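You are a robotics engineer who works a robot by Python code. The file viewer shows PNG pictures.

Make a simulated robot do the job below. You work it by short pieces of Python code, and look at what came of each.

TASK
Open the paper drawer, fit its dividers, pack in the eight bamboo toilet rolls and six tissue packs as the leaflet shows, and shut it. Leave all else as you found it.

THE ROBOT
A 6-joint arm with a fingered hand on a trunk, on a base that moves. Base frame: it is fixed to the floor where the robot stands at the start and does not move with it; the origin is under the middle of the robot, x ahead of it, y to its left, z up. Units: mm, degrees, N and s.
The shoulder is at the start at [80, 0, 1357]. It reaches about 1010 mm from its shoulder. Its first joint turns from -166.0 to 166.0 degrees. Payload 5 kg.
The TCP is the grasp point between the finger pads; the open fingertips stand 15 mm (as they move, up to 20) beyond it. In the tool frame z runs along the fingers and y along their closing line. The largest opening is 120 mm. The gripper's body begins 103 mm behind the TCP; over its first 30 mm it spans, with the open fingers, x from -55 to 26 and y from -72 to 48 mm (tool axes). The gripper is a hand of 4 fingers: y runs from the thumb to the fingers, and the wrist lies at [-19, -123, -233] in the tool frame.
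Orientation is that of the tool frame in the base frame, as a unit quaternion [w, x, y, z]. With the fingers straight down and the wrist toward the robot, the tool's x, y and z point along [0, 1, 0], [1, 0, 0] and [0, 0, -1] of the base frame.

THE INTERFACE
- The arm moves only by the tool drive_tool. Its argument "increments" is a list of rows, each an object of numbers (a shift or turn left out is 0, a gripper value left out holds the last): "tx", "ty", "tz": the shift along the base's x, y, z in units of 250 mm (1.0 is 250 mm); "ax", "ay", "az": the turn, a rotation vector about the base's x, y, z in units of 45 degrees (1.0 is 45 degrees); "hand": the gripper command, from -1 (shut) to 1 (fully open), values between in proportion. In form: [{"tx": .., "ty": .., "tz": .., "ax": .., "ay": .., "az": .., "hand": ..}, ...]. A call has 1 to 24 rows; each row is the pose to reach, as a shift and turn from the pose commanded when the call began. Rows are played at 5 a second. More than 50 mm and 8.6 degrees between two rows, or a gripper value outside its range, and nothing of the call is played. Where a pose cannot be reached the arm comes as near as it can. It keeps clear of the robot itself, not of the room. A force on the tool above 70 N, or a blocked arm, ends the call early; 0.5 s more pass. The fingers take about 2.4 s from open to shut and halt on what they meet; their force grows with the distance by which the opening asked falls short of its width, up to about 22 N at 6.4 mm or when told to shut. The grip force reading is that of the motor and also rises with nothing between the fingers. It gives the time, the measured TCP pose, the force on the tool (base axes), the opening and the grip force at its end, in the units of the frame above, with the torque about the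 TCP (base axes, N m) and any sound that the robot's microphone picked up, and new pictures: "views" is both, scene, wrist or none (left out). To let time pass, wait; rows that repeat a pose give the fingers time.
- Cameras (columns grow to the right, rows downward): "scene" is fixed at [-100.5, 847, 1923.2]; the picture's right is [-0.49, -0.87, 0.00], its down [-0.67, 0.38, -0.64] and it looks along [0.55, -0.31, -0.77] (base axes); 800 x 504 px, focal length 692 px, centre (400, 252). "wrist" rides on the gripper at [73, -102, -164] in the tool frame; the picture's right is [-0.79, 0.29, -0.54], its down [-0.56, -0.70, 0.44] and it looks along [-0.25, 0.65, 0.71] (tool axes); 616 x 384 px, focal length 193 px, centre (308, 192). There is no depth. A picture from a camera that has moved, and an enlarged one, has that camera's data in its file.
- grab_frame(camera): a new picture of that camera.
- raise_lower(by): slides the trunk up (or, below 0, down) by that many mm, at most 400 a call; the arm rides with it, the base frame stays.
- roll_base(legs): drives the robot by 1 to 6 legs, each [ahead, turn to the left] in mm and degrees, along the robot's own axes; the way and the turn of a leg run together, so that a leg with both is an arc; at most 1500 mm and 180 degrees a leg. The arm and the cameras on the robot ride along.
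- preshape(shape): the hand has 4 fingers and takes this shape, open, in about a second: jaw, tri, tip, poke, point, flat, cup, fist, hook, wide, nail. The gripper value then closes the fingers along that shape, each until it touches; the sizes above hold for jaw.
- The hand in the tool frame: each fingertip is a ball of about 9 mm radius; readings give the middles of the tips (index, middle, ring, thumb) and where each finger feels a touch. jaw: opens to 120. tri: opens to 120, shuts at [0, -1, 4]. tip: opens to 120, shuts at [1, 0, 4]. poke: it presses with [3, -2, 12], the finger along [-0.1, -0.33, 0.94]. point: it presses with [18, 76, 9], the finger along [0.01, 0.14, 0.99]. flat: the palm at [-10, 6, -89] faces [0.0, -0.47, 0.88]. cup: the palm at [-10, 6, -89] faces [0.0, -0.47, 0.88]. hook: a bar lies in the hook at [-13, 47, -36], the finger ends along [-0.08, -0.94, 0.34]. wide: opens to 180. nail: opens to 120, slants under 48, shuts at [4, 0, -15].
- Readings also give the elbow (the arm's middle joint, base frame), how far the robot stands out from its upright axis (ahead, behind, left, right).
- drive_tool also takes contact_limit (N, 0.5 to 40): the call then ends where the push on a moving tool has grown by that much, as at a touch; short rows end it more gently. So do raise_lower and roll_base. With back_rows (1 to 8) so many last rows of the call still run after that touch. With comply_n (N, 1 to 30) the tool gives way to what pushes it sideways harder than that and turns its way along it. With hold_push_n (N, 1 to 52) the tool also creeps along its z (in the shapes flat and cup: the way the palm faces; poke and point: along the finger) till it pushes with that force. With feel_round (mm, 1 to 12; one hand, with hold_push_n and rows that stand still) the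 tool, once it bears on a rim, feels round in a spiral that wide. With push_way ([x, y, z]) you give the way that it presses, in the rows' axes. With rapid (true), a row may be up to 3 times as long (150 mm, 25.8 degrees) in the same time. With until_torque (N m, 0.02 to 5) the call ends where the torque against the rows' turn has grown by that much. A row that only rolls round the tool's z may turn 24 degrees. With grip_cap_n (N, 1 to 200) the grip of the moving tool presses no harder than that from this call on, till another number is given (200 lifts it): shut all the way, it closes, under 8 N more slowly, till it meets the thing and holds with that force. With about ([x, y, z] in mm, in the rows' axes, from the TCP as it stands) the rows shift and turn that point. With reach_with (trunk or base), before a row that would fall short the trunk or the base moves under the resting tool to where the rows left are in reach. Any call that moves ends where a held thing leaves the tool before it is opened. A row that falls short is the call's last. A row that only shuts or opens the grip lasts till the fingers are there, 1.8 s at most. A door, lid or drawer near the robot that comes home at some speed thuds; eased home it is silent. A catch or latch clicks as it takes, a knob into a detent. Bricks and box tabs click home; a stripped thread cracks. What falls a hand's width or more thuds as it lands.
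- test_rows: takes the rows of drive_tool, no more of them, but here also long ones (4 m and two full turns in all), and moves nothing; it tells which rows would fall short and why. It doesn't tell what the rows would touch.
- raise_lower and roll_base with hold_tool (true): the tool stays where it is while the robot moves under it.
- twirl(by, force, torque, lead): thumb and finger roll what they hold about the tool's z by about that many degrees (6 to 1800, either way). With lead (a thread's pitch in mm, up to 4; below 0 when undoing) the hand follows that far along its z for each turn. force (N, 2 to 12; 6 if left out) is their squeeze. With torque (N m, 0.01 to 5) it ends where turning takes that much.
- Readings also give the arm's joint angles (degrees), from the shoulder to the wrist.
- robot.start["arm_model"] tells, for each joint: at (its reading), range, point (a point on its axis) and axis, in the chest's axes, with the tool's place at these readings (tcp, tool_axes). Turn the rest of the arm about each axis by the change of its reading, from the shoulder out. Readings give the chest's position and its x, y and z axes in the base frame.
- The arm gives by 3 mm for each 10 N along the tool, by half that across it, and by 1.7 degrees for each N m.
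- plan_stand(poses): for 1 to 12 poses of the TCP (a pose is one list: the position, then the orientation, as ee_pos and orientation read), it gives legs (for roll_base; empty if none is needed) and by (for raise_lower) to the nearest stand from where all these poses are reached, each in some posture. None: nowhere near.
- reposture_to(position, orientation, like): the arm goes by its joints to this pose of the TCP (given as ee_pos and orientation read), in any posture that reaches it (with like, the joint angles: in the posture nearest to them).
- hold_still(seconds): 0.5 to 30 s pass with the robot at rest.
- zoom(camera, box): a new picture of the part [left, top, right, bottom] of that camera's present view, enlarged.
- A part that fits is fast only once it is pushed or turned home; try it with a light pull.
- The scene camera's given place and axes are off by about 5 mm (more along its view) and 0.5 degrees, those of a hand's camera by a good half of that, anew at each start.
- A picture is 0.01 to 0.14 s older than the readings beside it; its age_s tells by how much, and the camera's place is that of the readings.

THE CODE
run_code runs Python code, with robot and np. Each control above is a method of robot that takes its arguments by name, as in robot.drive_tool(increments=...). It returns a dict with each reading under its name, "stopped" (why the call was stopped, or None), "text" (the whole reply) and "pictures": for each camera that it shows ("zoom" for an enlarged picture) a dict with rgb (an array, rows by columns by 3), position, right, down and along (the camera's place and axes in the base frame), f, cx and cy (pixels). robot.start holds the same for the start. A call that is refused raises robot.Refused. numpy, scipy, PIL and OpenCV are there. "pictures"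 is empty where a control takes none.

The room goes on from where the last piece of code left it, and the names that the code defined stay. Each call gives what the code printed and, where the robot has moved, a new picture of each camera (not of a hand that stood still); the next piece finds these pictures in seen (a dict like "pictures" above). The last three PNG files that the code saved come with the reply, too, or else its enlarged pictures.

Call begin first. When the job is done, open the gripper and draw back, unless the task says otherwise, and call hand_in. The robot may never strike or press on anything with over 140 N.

Request:
begin()

```text
The code runs in /workdir/runs/start0.
clock: 0.0
ee_pos: [202.0, 468.4, 880.1]
orientation: [0.0, 0.707, 0.708, 0.0]
wrist_force: [-0.2, -0.1, 0.0]
ft_torque: [-0.01, 0.0, 0.0]
finger_gap: 119.6
grip_force: 0.0
shape: jaw
fingertips: [[8.1, 67.8, 3.5], [-13.5, 69.3, 5.4], [-36.0, 69.2, -0.3], [0.0, -69.3, 2.6]]
joint angles: [-90.1, 14.2, 0.0, 106.8, -41.3, -114.3, 70.2]
elbow: [79.4, 136.9, 971.1]
trunk travel left (down, up): [-636.0, 204.0]
robot x, y, heading: [-2.9, 4.2, -0.3]
stands out: [296.0, 296.0, 559.0, 338.0]
chest position: [-1.1, 0.8, 1356.5]
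chest axes: [[1.0, 0.0, 0.0], [0.0, 1.0, -0.0001], [0.0, 0.0001, 1.0]]
at 0 s; pictures: scene, wrist
```

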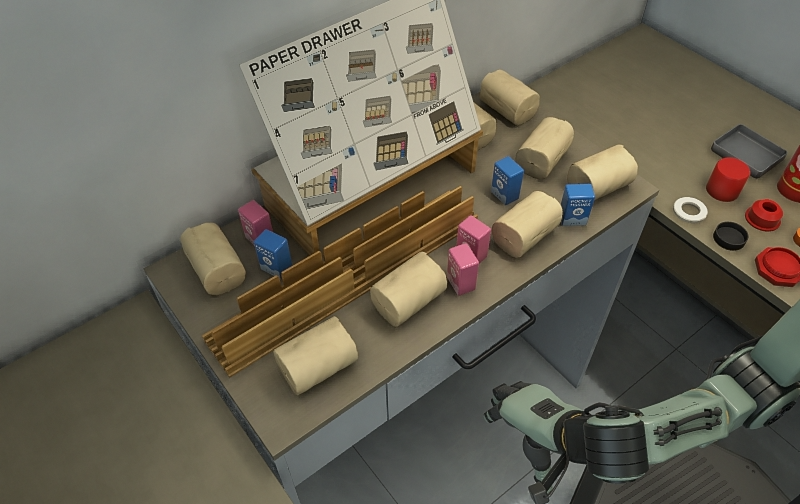

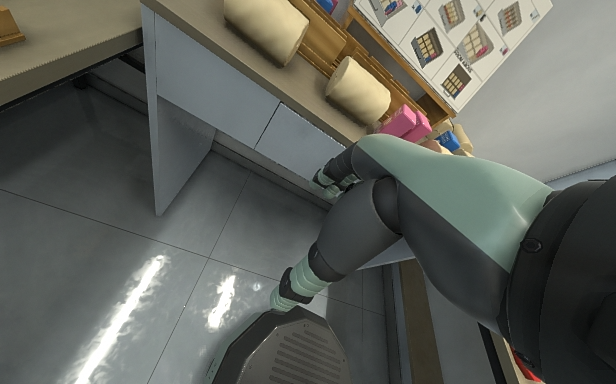

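```python
from PIL import Image
import json
print(robot.start.keys())
print(robot.start['arm_model'])
for k,v in robot.start['pictures'].items():
    print(k,{a:b for a,b in v.items() if a!='rgb'})
r=robot.zoom(camera='scene',box=[230,0,490,230])
print({a:b for a,b in r['pictures']['zoom'].items() if a!='rgb'}, r['pictures']['zoom']['rgb'].shape)
```

```text
dict_keys(['stopped', 'text', 'clock', 'ee_pos', 'orientation', 'wrist_force', 'ft_torque', 'finger_gap', 'grip_force', 'shape', 'fingertips', 'joint angles', 'elbow', 'trunk travel left (down, up)', 'robot x, y, heading', 'stands out', 'chest position', 'chest axes', 'pictures', 'arm_model'])
{'at': [-90.08, 14.17, 0.0, 106.82, -41.3, -114.33, 70.21], 'range': [[-164.0, 164.0], [-66.0, 124.0], [0.0, 0.0], [2.0, 147.0], [-164.0, 164.0], [-115.0, 115.0], [-172.0, 172.0]], 'point': [[80.0, -0.2, 105.1], [80.0, -0.2, 0.1], [79.9, 29.7, -118.3], [79.8, 137.0, -385.2], [79.6, 250.2, -362.3], [79.4, 448.3, -243.3], [121.5, 448.3, -299.2]], 'axis': [[0.0, 0.0001, -1.0], [1.0, 0.0013, 0.0], [0.0, 0.0, 0.0], [1.0, 0.0013, 0.0], [-0.0012, 0.8572, 0.515], [0.7517, -0.3389, 0.5657], [0.6014, 0.0001, -0.799]], 'slides': [False, False, False, False, False, False, False], 'tcp': [202.2, 467.8, -476.4], 'tool_axes': [[0.0002, 1.0, 0.0003], [1.0, -0.0002, -0.0006], [-0.0006, 0.0003, -1.0]]}
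scene {'position': array([-100.5,  847. , 1923.2]), 'right': array([-0.4907, -0.8713,  0.    ]), 'down': array([-0.672 ,  0.3784, -0.6365]), 'along': array([ 0.5546, -0.3124, -0.7712]), 'f': 692.4, 'cx': 400.0, 'cy': 252.0, 'age_s': 0.042}
wrist {'position': array([ 101. ,  540.8, 1046.1]), 'right': array([ 0.289 , -0.7896,  0.5414]), 'down': array([-0.7007, -0.5599, -0.4424]), 'along': array([ 0.6524, -0.2515, -0.715 ]), 'f': 192.7, 'cx': 308.0, 'cy': 192.0, 'age_s': 0.018}
{'position': array([-100.5,  847. , 1923.2]), 'right': array([-0.4907, -0.8713,  0.    ]), 'down': array([-0.672 ,  0.3784, -0.6365]), 'along': array([ 0.5546, -0.3124, -0.7712]), 'f': 1517.2, 'cx': 487.7, 'cy': 552.2, 'age_s': 0.042} (504, 800, 3)
at 0 s; pictures: 002_zoom.png
```

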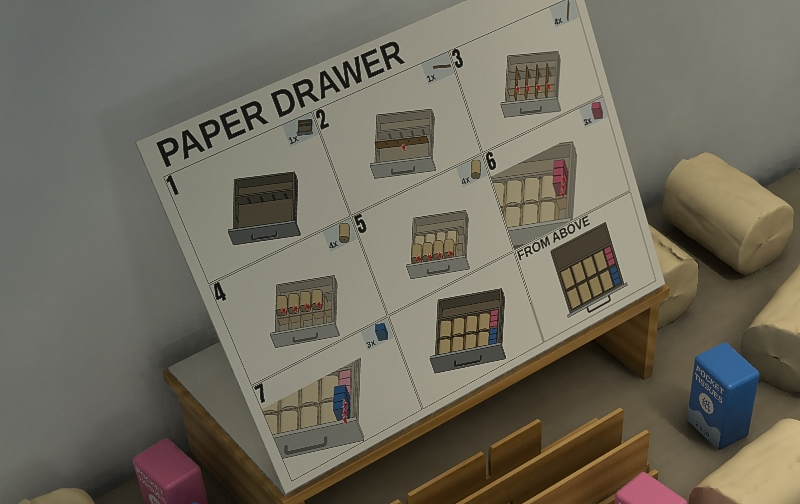

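```python
def Z(box,cam='scene'):
    return robot.zoom(camera=cam,box=box)['pictures']['zoom']
a=Z([255,45,355,125]);b=Z([320,20,420,100]);c=Z([375,0,475,75])
```

```text
at 0 s; pictures: 003_zoom.png, 004_zoom.png, 005_zoom.png
```

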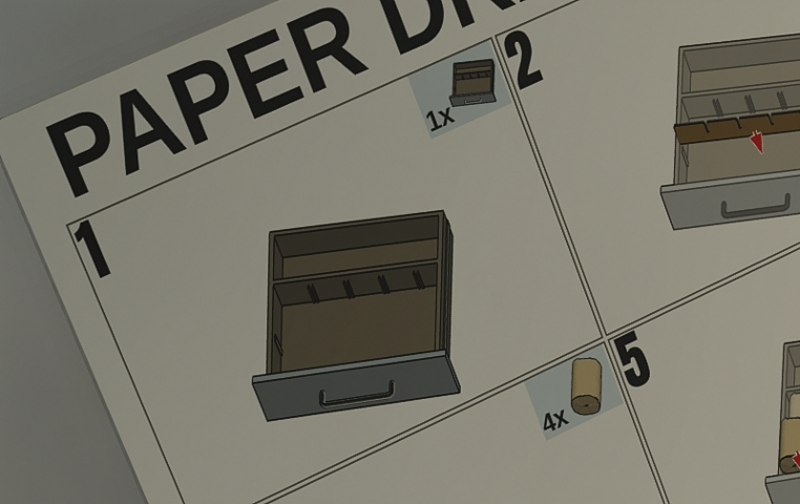

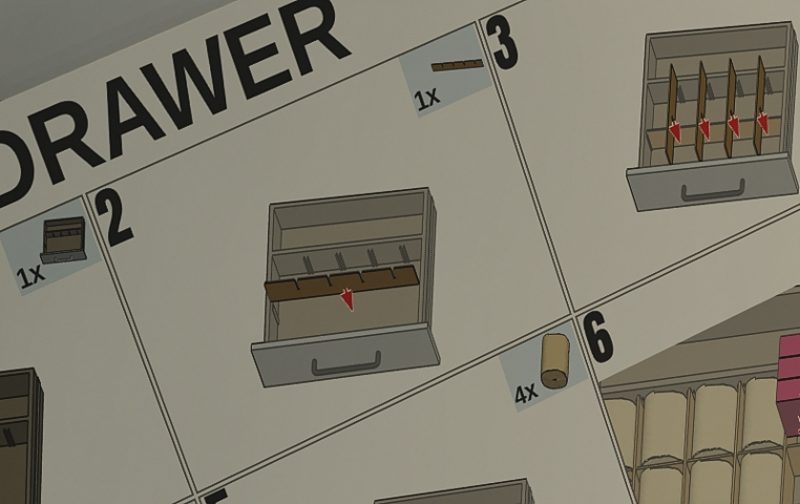

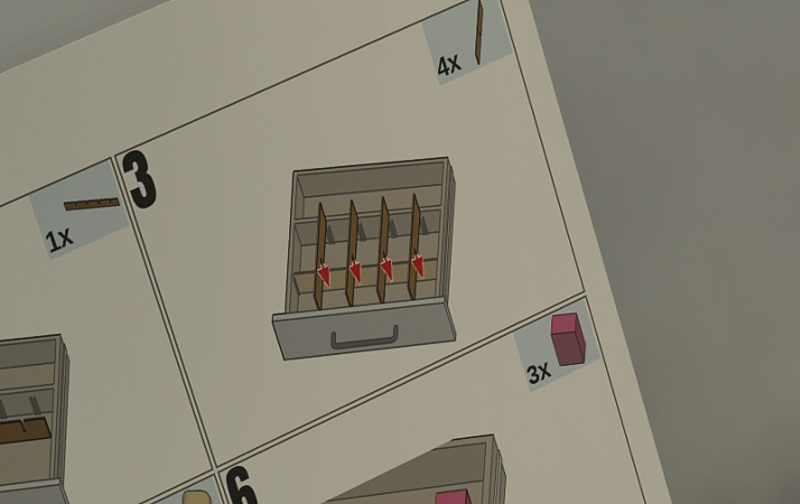

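```python
a=Z([270,100,370,175]);b=Z([330,70,430,145]);c=Z([385,45,475,120])
```

```text
at 0 s; pictures: 006_zoom.png, 007_zoom.png, 008_zoom.png
```

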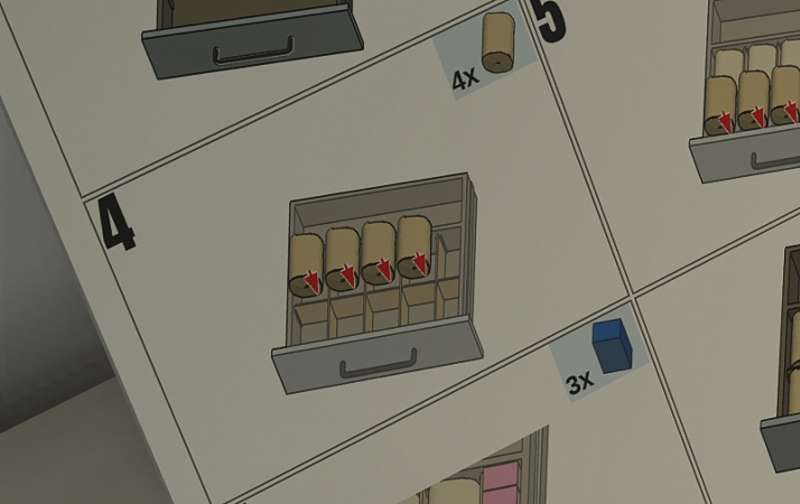

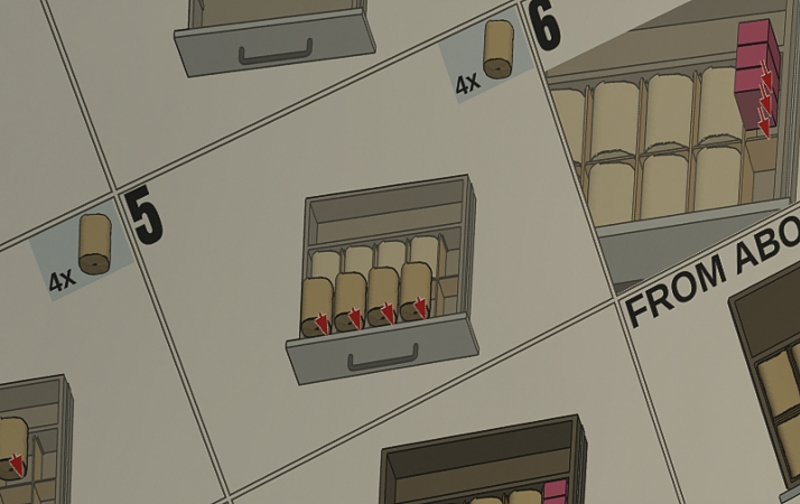

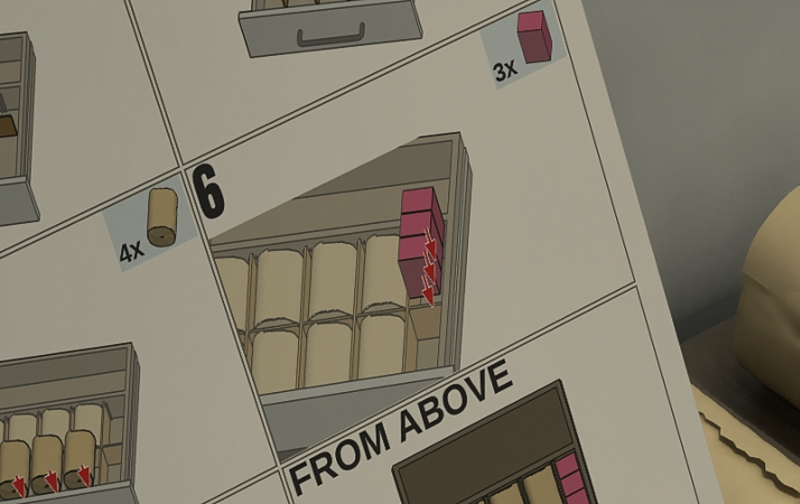

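```python
a=Z([280,140,380,220]);b=Z([345,115,445,190]);c=Z([400,85,490,160])
```

```text
at 0 s; pictures: 009_zoom.png, 010_zoom.png, 011_zoom.png
```

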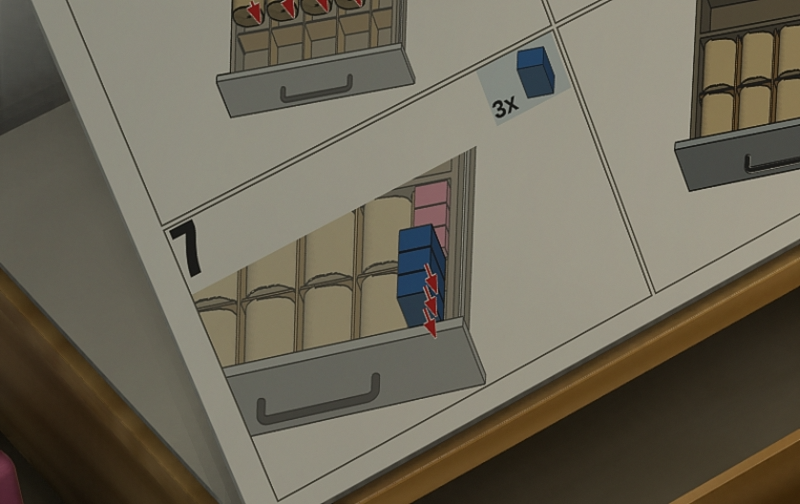

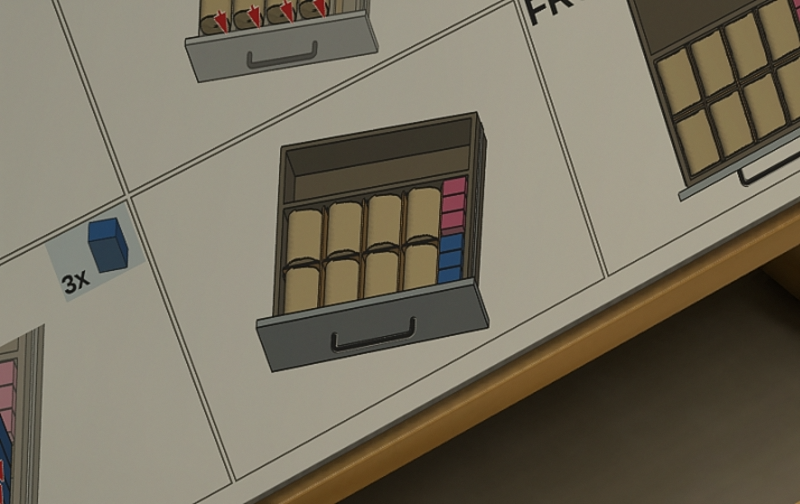

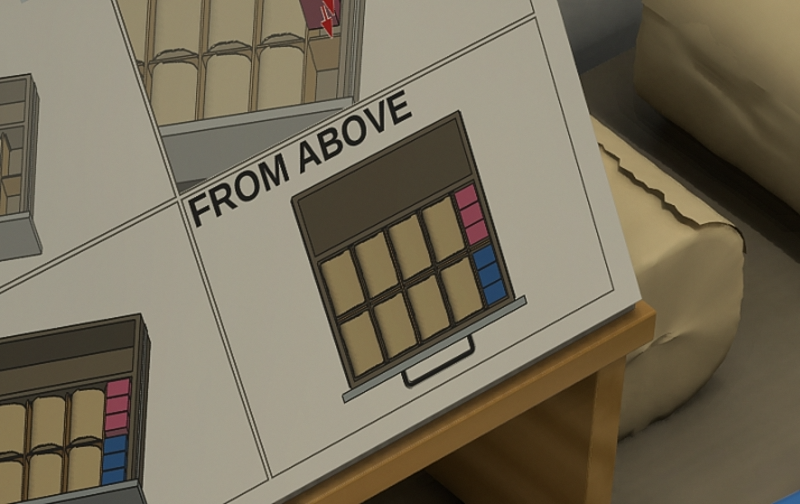

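```python
a=Z([190,170,490,385]);b=Z([195,270,345,380]);c=Z([340,170,490,290])
```

```text
at 0 s; pictures: 012_zoom.png, 013_zoom.png, 014_zoom.png
```

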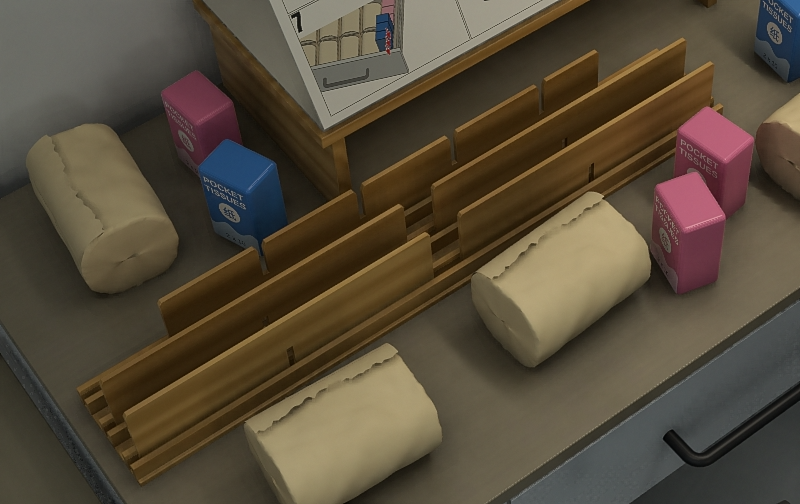

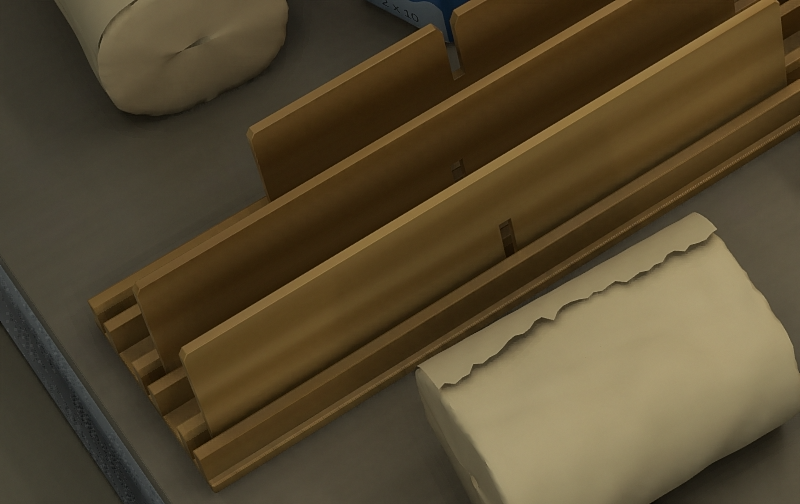

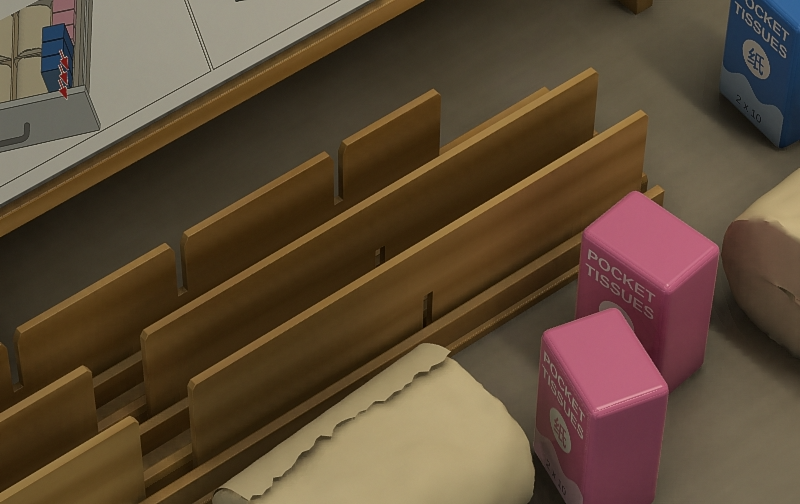

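```python
from scipy.spatial.transform import Rotation as R
import cv2
np.set_printoptions(precision=1,suppress=True,linewidth=160)
def ray(p,u,v):
    d=np.array(p['along'])+np.array(p['right'])*(u-p['cx'])/p['f']+np.array(p['down'])*(v-p['cy'])/p['f']
    return np.array(p['position'],float),d/np.linalg.norm(d)
def onz(p,u,v,z):
    o,d=ray(p,u,v); return o+d*(z-o[2])/d[2]
def onax(p,u,v,ax,val):
    o,d=ray(p,u,v); return o+d*(val-o[ax])/d[ax]
def proj(p,X):
    d=np.array(X,float)-p['position']; w=d@p['along']
    return np.array([p['cx']+p['f']*(d@p['right'])/w,p['cy']+p['f']*(d@p['down'])/w])
def tri(*obs):
    A=np.zeros((3,3));b=np.zeros(3);rs=[]
    for p,u,v in obs:
        o,d=ray(p,u,v);M=np.eye(3)-np.outer(d,d);A+=M;b+=M@o;rs.append((o,M))
    X=np.linalg.solve(A,b)
    return X,[round(float(np.linalg.norm(M@(X-o))),1) for o,M in rs]
S0=robot.start['pictures']['scene'];W0=robot.start['pictures']['wrist']
w1=Z([120,0,420,200],'wrist')
s1=Z([230,290,570,504])
```

```text
at 0 s; pictures: 015_zoom.png, 016_zoom.png
```

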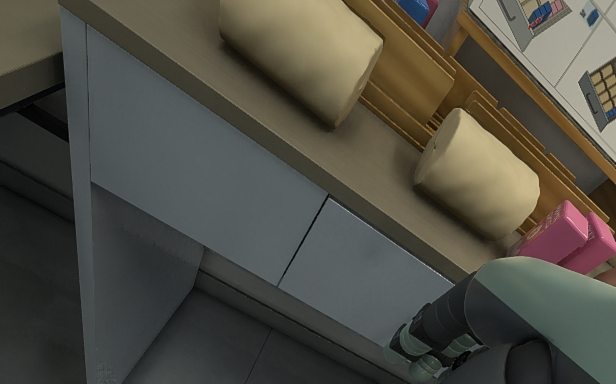

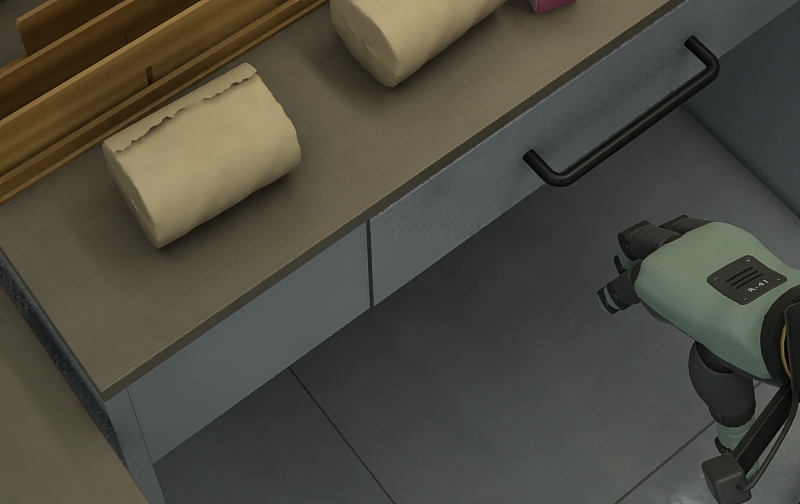

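```python
print(tri((w1,278,287),(s1,372,307)))
print(tri((w1,330,196),(s1,368,221)))
print(tri((w1,92,181),(s1,152,462)))
for z in (800,820,840,850,860,880):
    print(z,onz(s1,103,392,z),onz(s1,660,6,z),onz(S0,657,190,z),onz(S0,145,268,z))
```

```text
(array([422.3, 579.4, 708.5]), [2.3, 2.3])
(array([425. , 579.6, 846.2]), [2.3, 2.3])
(array([395.3, 783.6, 703.9]), [1.2, 1.2])
800 [421.5 798.  800. ] [507.  250.3 800. ] [ 579.9 -206.2  800. ] [928.2 871.6 800. ]
820 [412.2 798.9 820. ] [496.1 260.9 820. ] [ 567.8 -187.4  820. ] [909.9 871.2 820. ]
840 [402.9 799.7 840. ] [485.3 271.5 840. ] [ 555.7 -168.7  840. ] [891.6 870.7 840. ]
850 [398.2 800.2 850. ] [479.9 276.8 850. ] [ 549.6 -159.3  850. ] [882.4 870.5 850. ]
860 [393.6 800.6 860. ] [474.5 282.2 860. ] [ 543.5 -149.9  860. ] [873.3 870.3 860. ]
880 [384.3 801.5 880. ] [463.7 292.8 880. ] [ 531.4 -131.2  880. ] [854.9 869.9 880. ]
at 0 s; pictures: none, as the robot has not moved
```

```python
ST={'r':robot.start}
def q2R(q): return R.from_quat([q[1],q[2],q[3],q[0]])
def R2q(Rr):
    q=Rr.as_quat(); return [float(q[3]),float(q[0]),float(q[1]),float(q[2])]
def upd(r):
    if 'ee_pos' in r: ST['r']=r
    return r
def P(): return np.array(ST['r']['ee_pos'],float)
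def O(): return q2R(ST['r']['orientation'])
AM=robot.start['arm_model']
def fk(q,chest=None):
    # returns tcp, R, joint points in chest axes
    T=np.eye(4);pts=[]
    for i in range(7):
        a=np.array(AM['axis'][i]);p=np.array(AM['point'][i])
        pts.append(T[:3,:3]@p+T[:3,3])
        if np.linalg.norm(a)<0.5: continue
        Rm=R.from_rotvec(a/np.linalg.norm(a)*np.radians(q[i]-AM['at'][i])).as_matrix()
        Ti=np.eye(4);Ti[:3,:3]=Rm;Ti[:3,3]=p-Rm@p
        T=T@Ti
    tcp=T[:3,:3]@np.array(AM['tcp'])+T[:3,3]
    Rt=T[:3,:3]@np.array(AM['tool_axes']).T
    return tcp,Rt,np.array(pts)
print(fk(AM['at'])[0],fk([0,0,0,2,0,0,0])[2])
print(robot.start['ee_pos'],robot.start['orientation'])
a=Z([440,40,680,270]);b=Z([600,0,800,400]);c=Z([130,180,330,330])
```

```text
[ 202.2  467.8 -476.4] [[  80.    -0.2  105.1]
 [  80.    -0.2    0.1]
 [  80.    -0.1 -122. ]
 [ 118.7   -0.1 -407.1]
 [  83.8   -0.1 -517.2]
 [  91.8   -0.1 -748.1]
 [  94.3   -0.1 -818.1]]
[202.0, 468.4, 880.1] [0.0, 0.707, 0.708, 0.0]
at 0 s; pictures: 017_zoom.png, 018_zoom.png, 019_zoom.png
```

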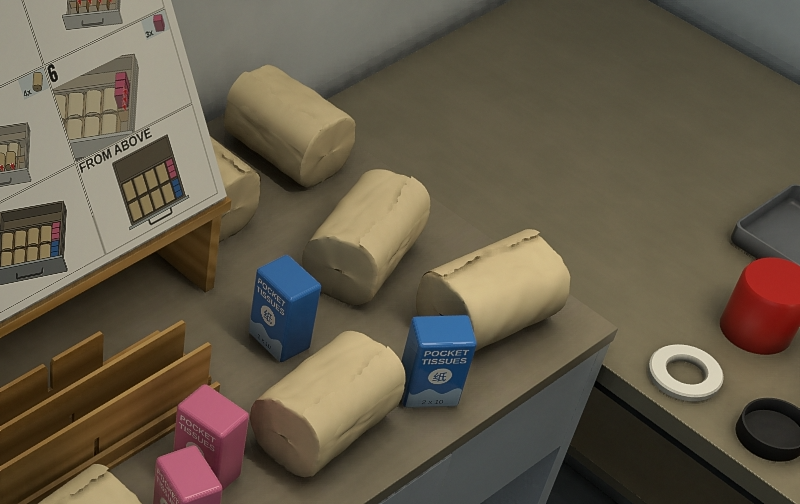

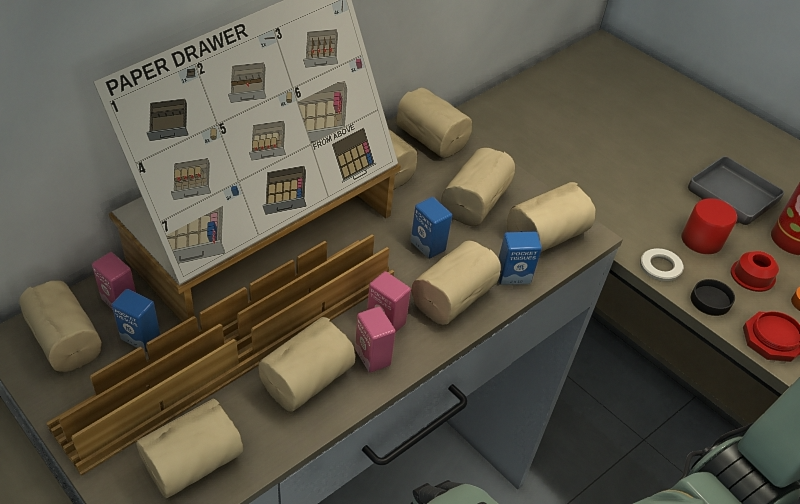

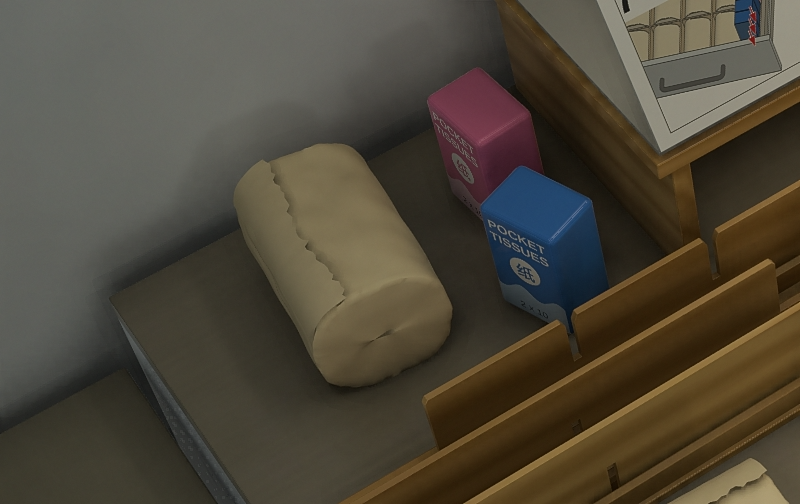

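```python
from scipy.optimize import least_squares
RD=R.from_matrix(np.array([[0,1,0],[1,0,0],[0,0,-1.]]).T)
def Rz(a): return R.from_rotvec([0,0,np.radians(a)])
def down(yaw): return Rz(yaw)*RD     # tool y points along heading yaw
def brief(r):
    ks=['clock','ee_pos','wrist_force','ft_torque','finger_gap','grip_force','joint angles','elbow']
    print(' | '.join(f"{k}:{r.get(k)}" for k in ks),'| STOP:',r['stopped'])
    ex=[l for l in r['text'].split('\n') if not any(l.startswith(k) for k in ['clock','ee_pos','orientation','wrist_force','ft_torque','finger_gap','grip_force','shape','fingertips','joint angles','elbow','trunk travel','robot x','stands out','chest '])]
    if ex: print('   ',ex)
def mkrows(way,step=40,ang=7.5,ease=True):
    # way: list of (p,R,hand); from the measured pose
    p0,R0=P(),O();rows=[];pc,Rc=p0,R0
    for p,Rt,h in way:
        p=pc if p is None else np.array(p,float);Rt=Rc if Rt is None else Rt
        dv=(Rt*Rc.inv()).as_rotvec()
        n=max(1,int(np.ceil(max(np.linalg.norm(p-pc)/step,np.degrees(np.linalg.norm(dv))/ang))))
        for i in range(1,n+1):
            t=i/n
            rows.append((pc+(p-pc)*t,R.from_rotvec(dv*t)*Rc,h))
        pc,Rc=p,Rt
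    return rows
def torows(rows,p0,R0):
    out=[]
    for p,Rt,h in rows:
        d=(p-p0)/250;a=np.degrees((Rt*R0.inv()).as_rotvec())/45
        o=dict(tx=float(d[0]),ty=float(d[1]),tz=float(d[2]),ax=float(a[0]),ay=float(a[1]),az=float(a[2]))
        if h is not None:o['hand']=float(h)
        out.append(o)
    return out
def path(way,step=40,ang=7.5,quiet=False,**kw):
    rows=mkrows(way,step,ang);p0,R0=P(),O()
    while rows:
        ch,rows=rows[:24],rows[24:]
        r=upd(robot.drive_tool(increments=torows(ch,p0,R0),**kw))
        p0,R0=ch[-1][0],ch[-1][1]
        if r['stopped']: break
    if not quiet or r['stopped']: brief(r)
    return r
def go(p=None,Rt=None,hand=None,**kw): return path([(p,Rt,hand)],**kw)
def rel(d,**kw): return go(P()+np.array(d,float),**kw)
def test(way):
    p0,R0=P(),O()
    rows=[(np.array(p,float),Rt,None) for p,Rt,h in way]
    print(robot.test_rows(increments=torows(rows,p0,R0))['text'])
def chest():
    r=ST['r'];return np.array(r['chest position']),np.array(r['chest axes']).T
RNG=np.array(AM['range'])
def ik(p,Rt,q0=None,ch=None):
    c,A=ch if ch is not None else chest()
    q0=np.array(ST['r']['joint angles'] if q0 is None else q0,float)
    pl=A.T@(np.array(p)-c);Rl=A.T@Rt.as_matrix();idx=[0,1,3,4,5,6]
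    def f(x):
        q=np.zeros(7);q[idx]=x;t,Rm,_=fk(q)
        return np.r_[t-pl,R.from_matrix(Rm@Rl.T).as_rotvec()*300]
    s=least_squares(f,np.clip(q0[idx],RNG[idx,0]+.1,RNG[idx,1]-.1),bounds=(RNG[idx,0],RNG[idx,1]))
    q=np.zeros(7);q[idx]=s.x;pts=fk(q)[2]@A.T+c
    return q,float(np.linalg.norm(s.fun)),pts
def G(cam='wrist'): return robot.grab_frame(camera=cam)['pictures'][cam]
r=upd(robot.raise_lower(by=180));brief(r)
for p in ([300,450,1150],[400,400,1150],[500,400,1150]):
    q,e,pts=ik(p,down(9));print(q,e,pts[3],pts[5])
```

```text
clock:2.7 | ee_pos:[203.3, 468.1, 1060.6] | wrist_force:[0.3, 0.4, 0.0] | ft_torque:[0.0, 0.03, 0.02] | finger_gap:119.6 | grip_force:0.0 | joint angles:[-90.0, 14.2, 0.0, 106.8, -41.3, -114.4, 70.1] | elbow:[80.1, 137.0, 1149.8] | STOP: None
[ -76.1   18.     0.   118.9  -37.7 -115.    44. ] 0.16620229447094514 [ 118.9  158.7 1161.1] [ 181.6  411.5 1382.9]
[ -60.8   17.     0.   120.7  -30.2 -109.8   34.3] 3.9423521383260335e-11 [ 155.7  136.6 1158.1] [ 281.6  361.6 1383. ]
[ -50.1   23.3    0.   110.   -23.9 -102.6   29.3] 2.8998928790591385e-13 [ 206.   151.7 1177.7] [ 381.6  361.6 1383. ]
at 3 s; pictures: scene, wrist
```

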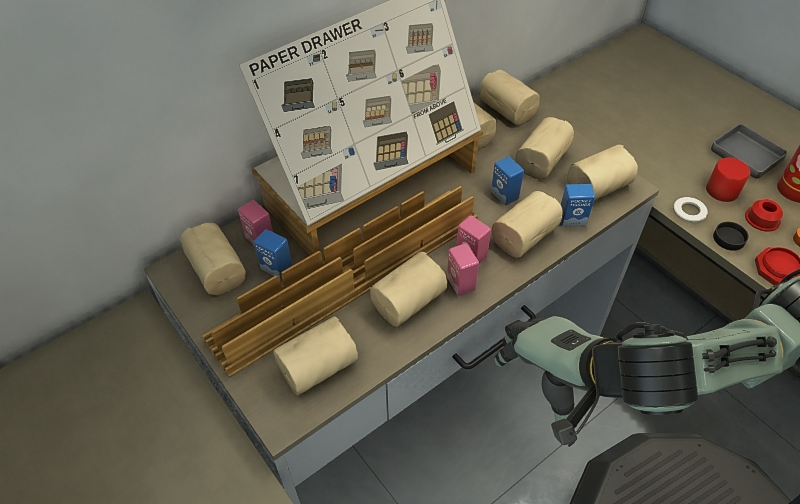

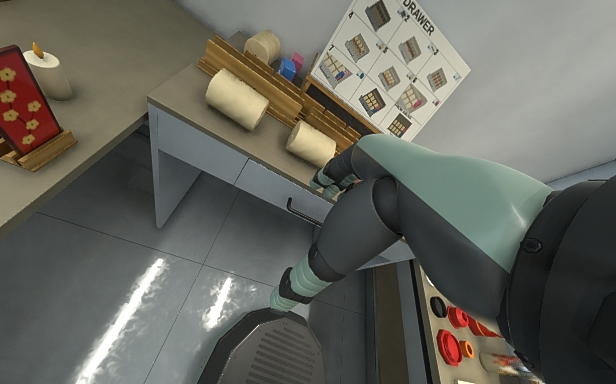

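```python
V={}
def save(p,name): Image.fromarray(p['rgb']).save(name)
V['a']=seen['wrist']
go([400,480,1090],down(9));V['b']=G()
go([430,200,1090],down(-10));V['c']=G()
go([500,-60,1090],down(-10));V['d']=G()
for k in 'bc': save(V[k],f'v{k}.png')
```

```text
clock:4.3 | ee_pos:[397.4, 479.8, 1089.9] | wrist_force:[0.2, -0.1, 0.1] | ft_torque:[-0.01, -0.04, 0.0] | finger_gap:119.7 | grip_force:0.0 | joint angles:[-65.5, 20.6, 0.0, 102.7, -30.4, -99.4, 45.1] | elbow:[155.8, 163.8, 1166.0] | STOP: None
    ["joints allow a turn about the tool's z of: [30.0, -140.0]"]
clock:6.4 | ee_pos:[429.5, 199.7, 1091.1] | wrist_force:[0.5, 0.7, 0.5] | ft_torque:[-0.02, 0.01, -0.02] | finger_gap:119.7 | grip_force:0.0 | joint angles:[-41.9, -2.4, 0.0, 134.0, -29.3, -104.3, 37.7] | elbow:[95.3, 13.1, 1128.6] | STOP: None
    ["joints allow a turn about the tool's z of: [20.0, -100.0]"]
clock:8.4 | ee_pos:[498.6, -59.1, 1088.7] | wrist_force:[-0.2, -0.6, -0.9] | ft_torque:[-0.03, 0.03, 0.01] | finger_gap:119.7 | grip_force:0.2 | joint angles:[10.9, -2.7, 0.0, 133.7, 0.4, -94.2, -0.9] | elbow:[98.7, -5.4, 1123.9] | STOP: None
    ["joints allow a turn about the tool's z of: [60.0, -60.0]"]
at 8 s; pictures: scene, wrist, vb.png, vc.png
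```

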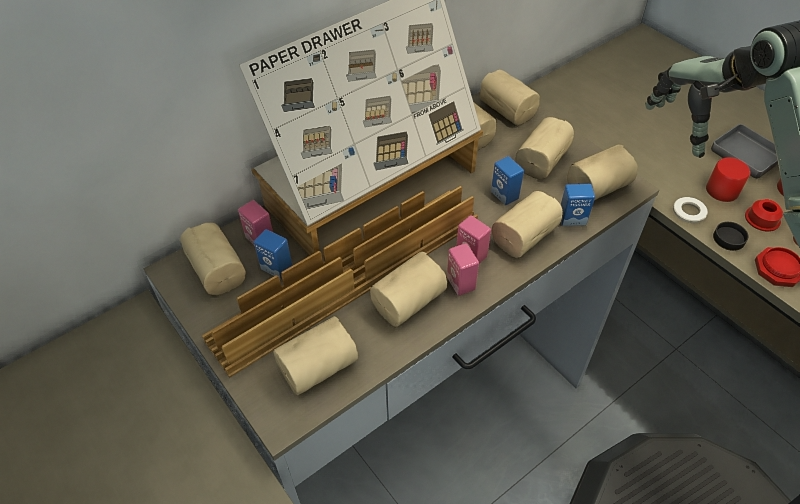

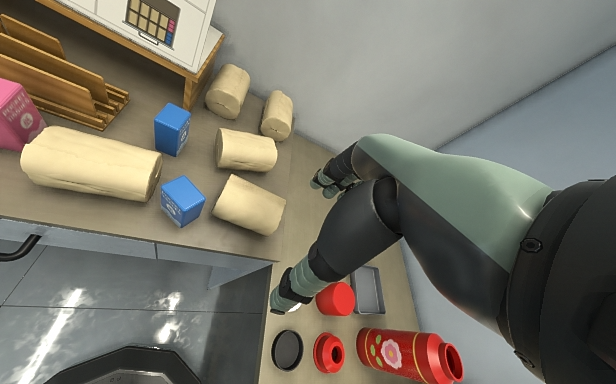

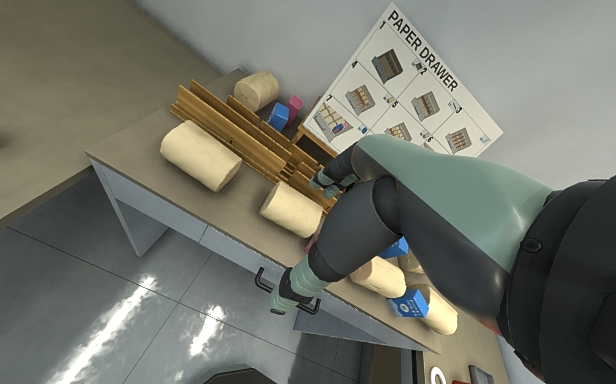

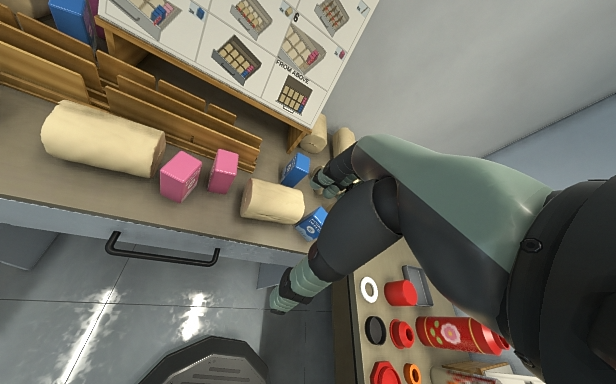

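```python
V['d2']=seen['wrist']
sh=Z([435,290,555,380])
go([480,200,1090],down(-10),quiet=True)
wh=Z([60,200,280,340],'wrist')
go([560,150,1120],down(75))
V['e']=G()
```

```text
clock:13.4 | ee_pos:[562.2, 149.2, 1119.9] | wrist_force:[0.5, -0.2, 0.0] | ft_torque:[-0.02, 0.0, 0.0] | finger_gap:119.7 | grip_force:0.1 | joint angles:[-3.1, 20.8, 0.0, 108.2, 37.8, -110.8, -52.4] | elbow:[260.1, 9.8, 1169.1] | STOP: None
    ["joints allow a turn about the tool's z of: [120.0, -10.0]"]
at 13 s; pictures: scene, wrist, 029_zoom.png, 031_zoom.png
```

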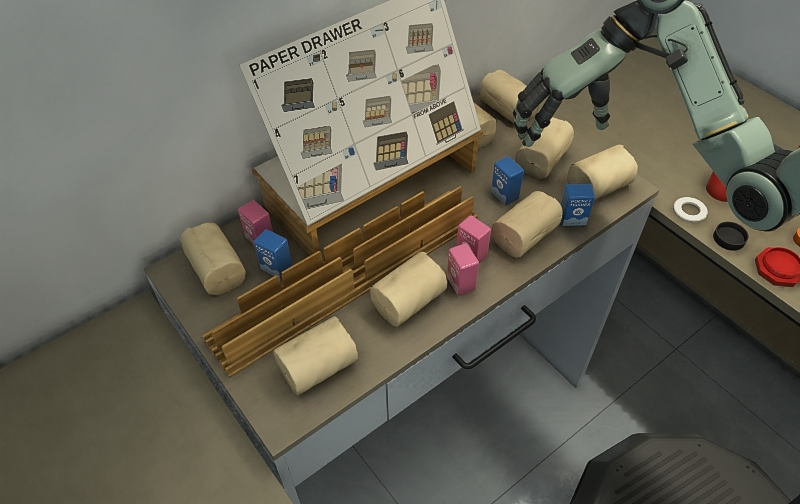

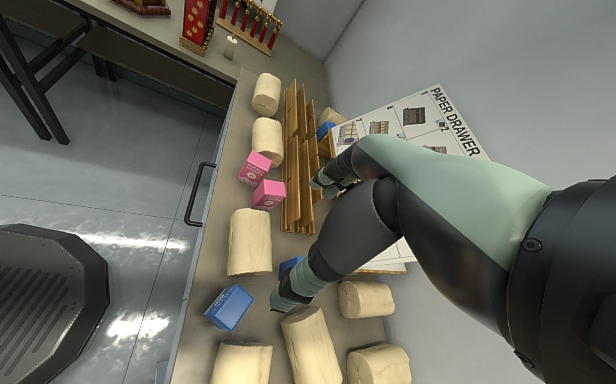

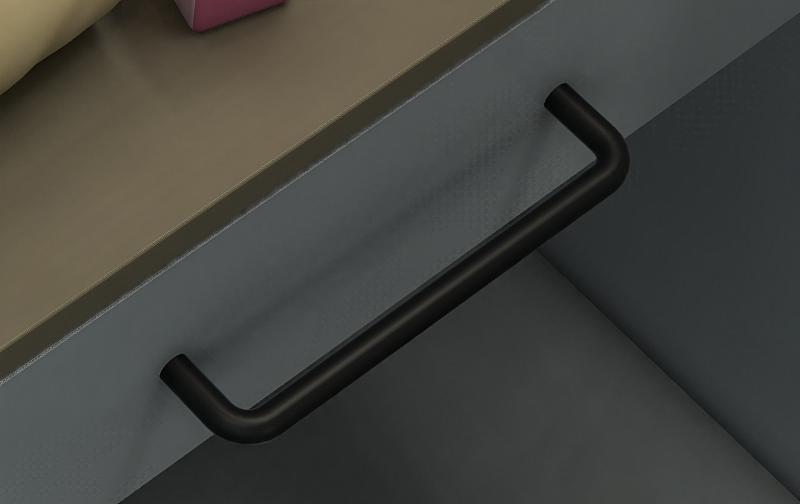

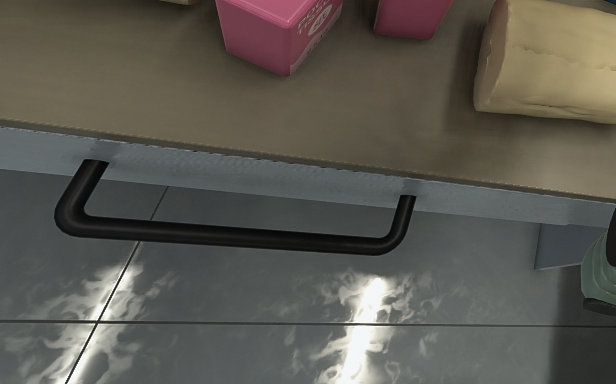

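```python
A,e=tri((sh,174,366),(wh,96,160));print(A,e)
B,e=tri((sh,556,95),(wh,408,195));print(B,e)
A2,e=tri((sh,240,436),(wh,62,224));print(A2,e)
B2,e=tri((sh,622,164),(wh,394,247));print(B2,e)
print(np.degrees(np.arctan2(*(B-A)[[0,1]]*[1,-1])))
print('base',onz(S0,572,500,250),onz(S0,640,434,250),onz(S0,700,504,250),onz(S0,799,490,250))
print('e bottom',onz(V['e'],0,300,250),onz(V['e'],108,290,250))
print('base tri',tri((S0,640,434),(V['e'],107,310)))
```

```text
[447.  420.8 784.7] [1.4, 1.4]
[470.5 248.3 794.7] [2.6, 2.6]
[413.5 414.9 782.4] [0.6, 0.6]
[437.7 242.2 788.4] [2.3, 2.3]
7.746909534771041
base [221.  188.4 250. ] [270.1 -71.1 250. ] [ 62.  -74.3 250. ] [ -31.5 -309.8  250. ]
e bottom [ 57.7  62.4 250. ] [278.3 119.  250. ]
base tri (array([282.6,  32.1, 377.7]), [51.9, 51.9])
at 13 s; pictures: none, as the robot has not moved
```

```python
import time,pickle
def mosaic(cam,k=3,box=None):
    W,H=(616,384) if cam=='wrist' else (800,504)
    base=G(cam);tw,th=W/k,H/k
    box=box or [0,0,W,H]
    img=cv2.resize(base['rgb'],(W*k,H*k),interpolation=cv2.INTER_CUBIC)
    out=dict(base);out['f']=base['f']*k;out['cx']=base['cx']*k;out['cy']=base['cy']*k
    xs=np.arange(box[0],box[2]-1,tw-2);ys=np.arange(box[1],box[3]-1,th-2)
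    for y in ys:
        for x in xs:
            x0=min(x,W-tw);y0=min(y,H-th)
            z=robot.zoom(camera=cam,box=[float(x0),float(y0),float(x0+tw),float(y0+th)])['pictures']['zoom']
            s=out['f']/z['f']
            M=np.array([[s,0,out['cx']-s*z['cx']+0.5*s-0.5],[0,s,out['cy']-s*z['cy']+0.5*s-0.5]])
            w=cv2.warpAffine(z['rgb'],M,(W*k,H*k),flags=cv2.INTER_LINEAR,borderMode=cv2.BORDER_REPLICATE)
            m=cv2.warpAffine(np.ones(z['rgb'].shape[:2],np.uint8),M,(W*k,H*k),flags=cv2.INTER_NEAREST)>0
            img[m]=w[m]
    out['rgb']=img;out['tcp']=P();out['ori']=ST['r']['orientation'];out['cam']=cam
    return out
def tiny(): Image.new('RGB',(8,8)).save('t.png')
t=time.time()
M=[mosaic('wrist',3,[0,0,600,378])]
print(time.time()-t, ST['r']['clock'], robot.grab_frame(camera='scene')['text'][-200:])
save(M[0],'m0.png')
```

```text
5.788822174072266 13.4 taken
at 13 s; pictures: m0.png
```

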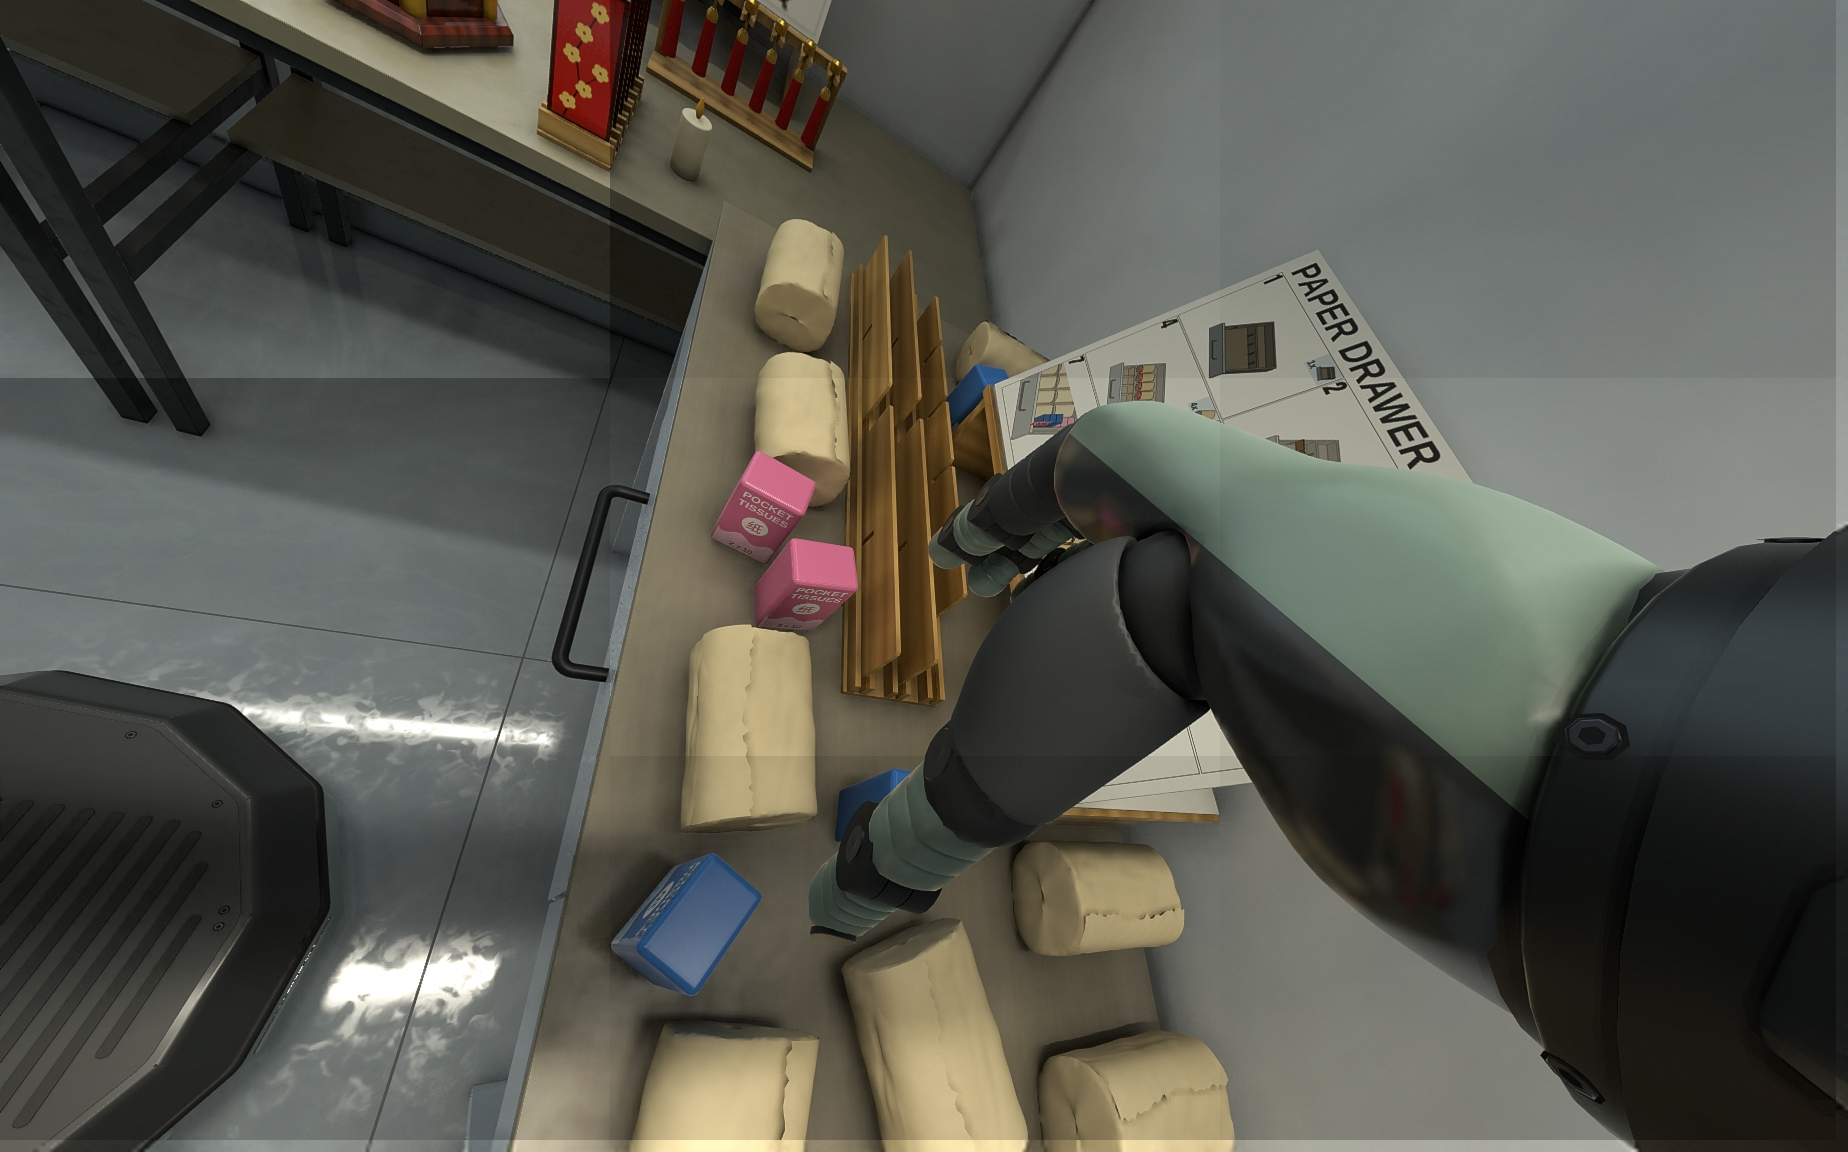

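```python
def Rax(v,a): v=np.array(v,float);return R.from_rotvec(v/np.linalg.norm(v)*np.radians(a))
poses=[([560,50,1100],down(40)),([540,-80,1080],down(0)),([560,100,1080],down(-30)),([520,250,1080],down(-20)),
       ([540,400,1080],down(-25)),([500,550,1080],down(-20)),([450,300,1130],Rax([0,1,0],-25)*down(-30)),([480,300,1100],Rax([1,0,0],20)*down(-40)),([500,150,1120],Rax([0,1,0],-25)*down(5)),([500,-100,1130],Rax([0,1,0],-20)*down(10))]
for p,Rt in poses:
    q,e,pts=ik(p,Rt)
    if e>1: print('skip',p,q);continue
    r=go(p,Rt,quiet=True);upd(robot.hold_still(seconds=0.5))
    print(np.array(p)-P(),np.degrees((O()*Rt.inv()).as_rotvec()))
    M.append(mosaic('wrist',3,[0,0,600,378]))
SM=mosaic('scene',3)
pickle.dump((M,SM),open('cal.pkl','wb'))
Image.fromarray(np.vstack([np.hstack([cv2.resize(m['rgb'],(308,192),interpolation=cv2.INTER_AREA) for m in (M+M)[i*4:i*4+4]]) for i in range(3)])).save('all.png')
```

```text
[-1.  -0.7  0.4] [-0.   0.3 -0.2]
[ 1.5  0.8 -0.8] [0.  0.2 0.2]
[-1.8 -1.2  3.1] [-0.2  0.  -0.3]
[ 2.5  1.3 -2.3] [ 0.2 -0.   0. ]
[ 0.5  1.  -1.7] [0.  0.  0.3]
[-3.  -3.5  2.4] [-0.2 -0.1 -0.4]
[ 1.4  1.9 -1.6] [-0.1  0.3  0. ]
[-2.2  1.   0. ] [ 0.2 -0.2  0.2]
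[ 3.4 -1.4 -0.9] [ 0.3 -0.  -0. ]
[   3.6 -228.4    9.8] [ 1.8 -4.7 -4.2]
at 35 s; pictures: scene, wrist, all.png
```

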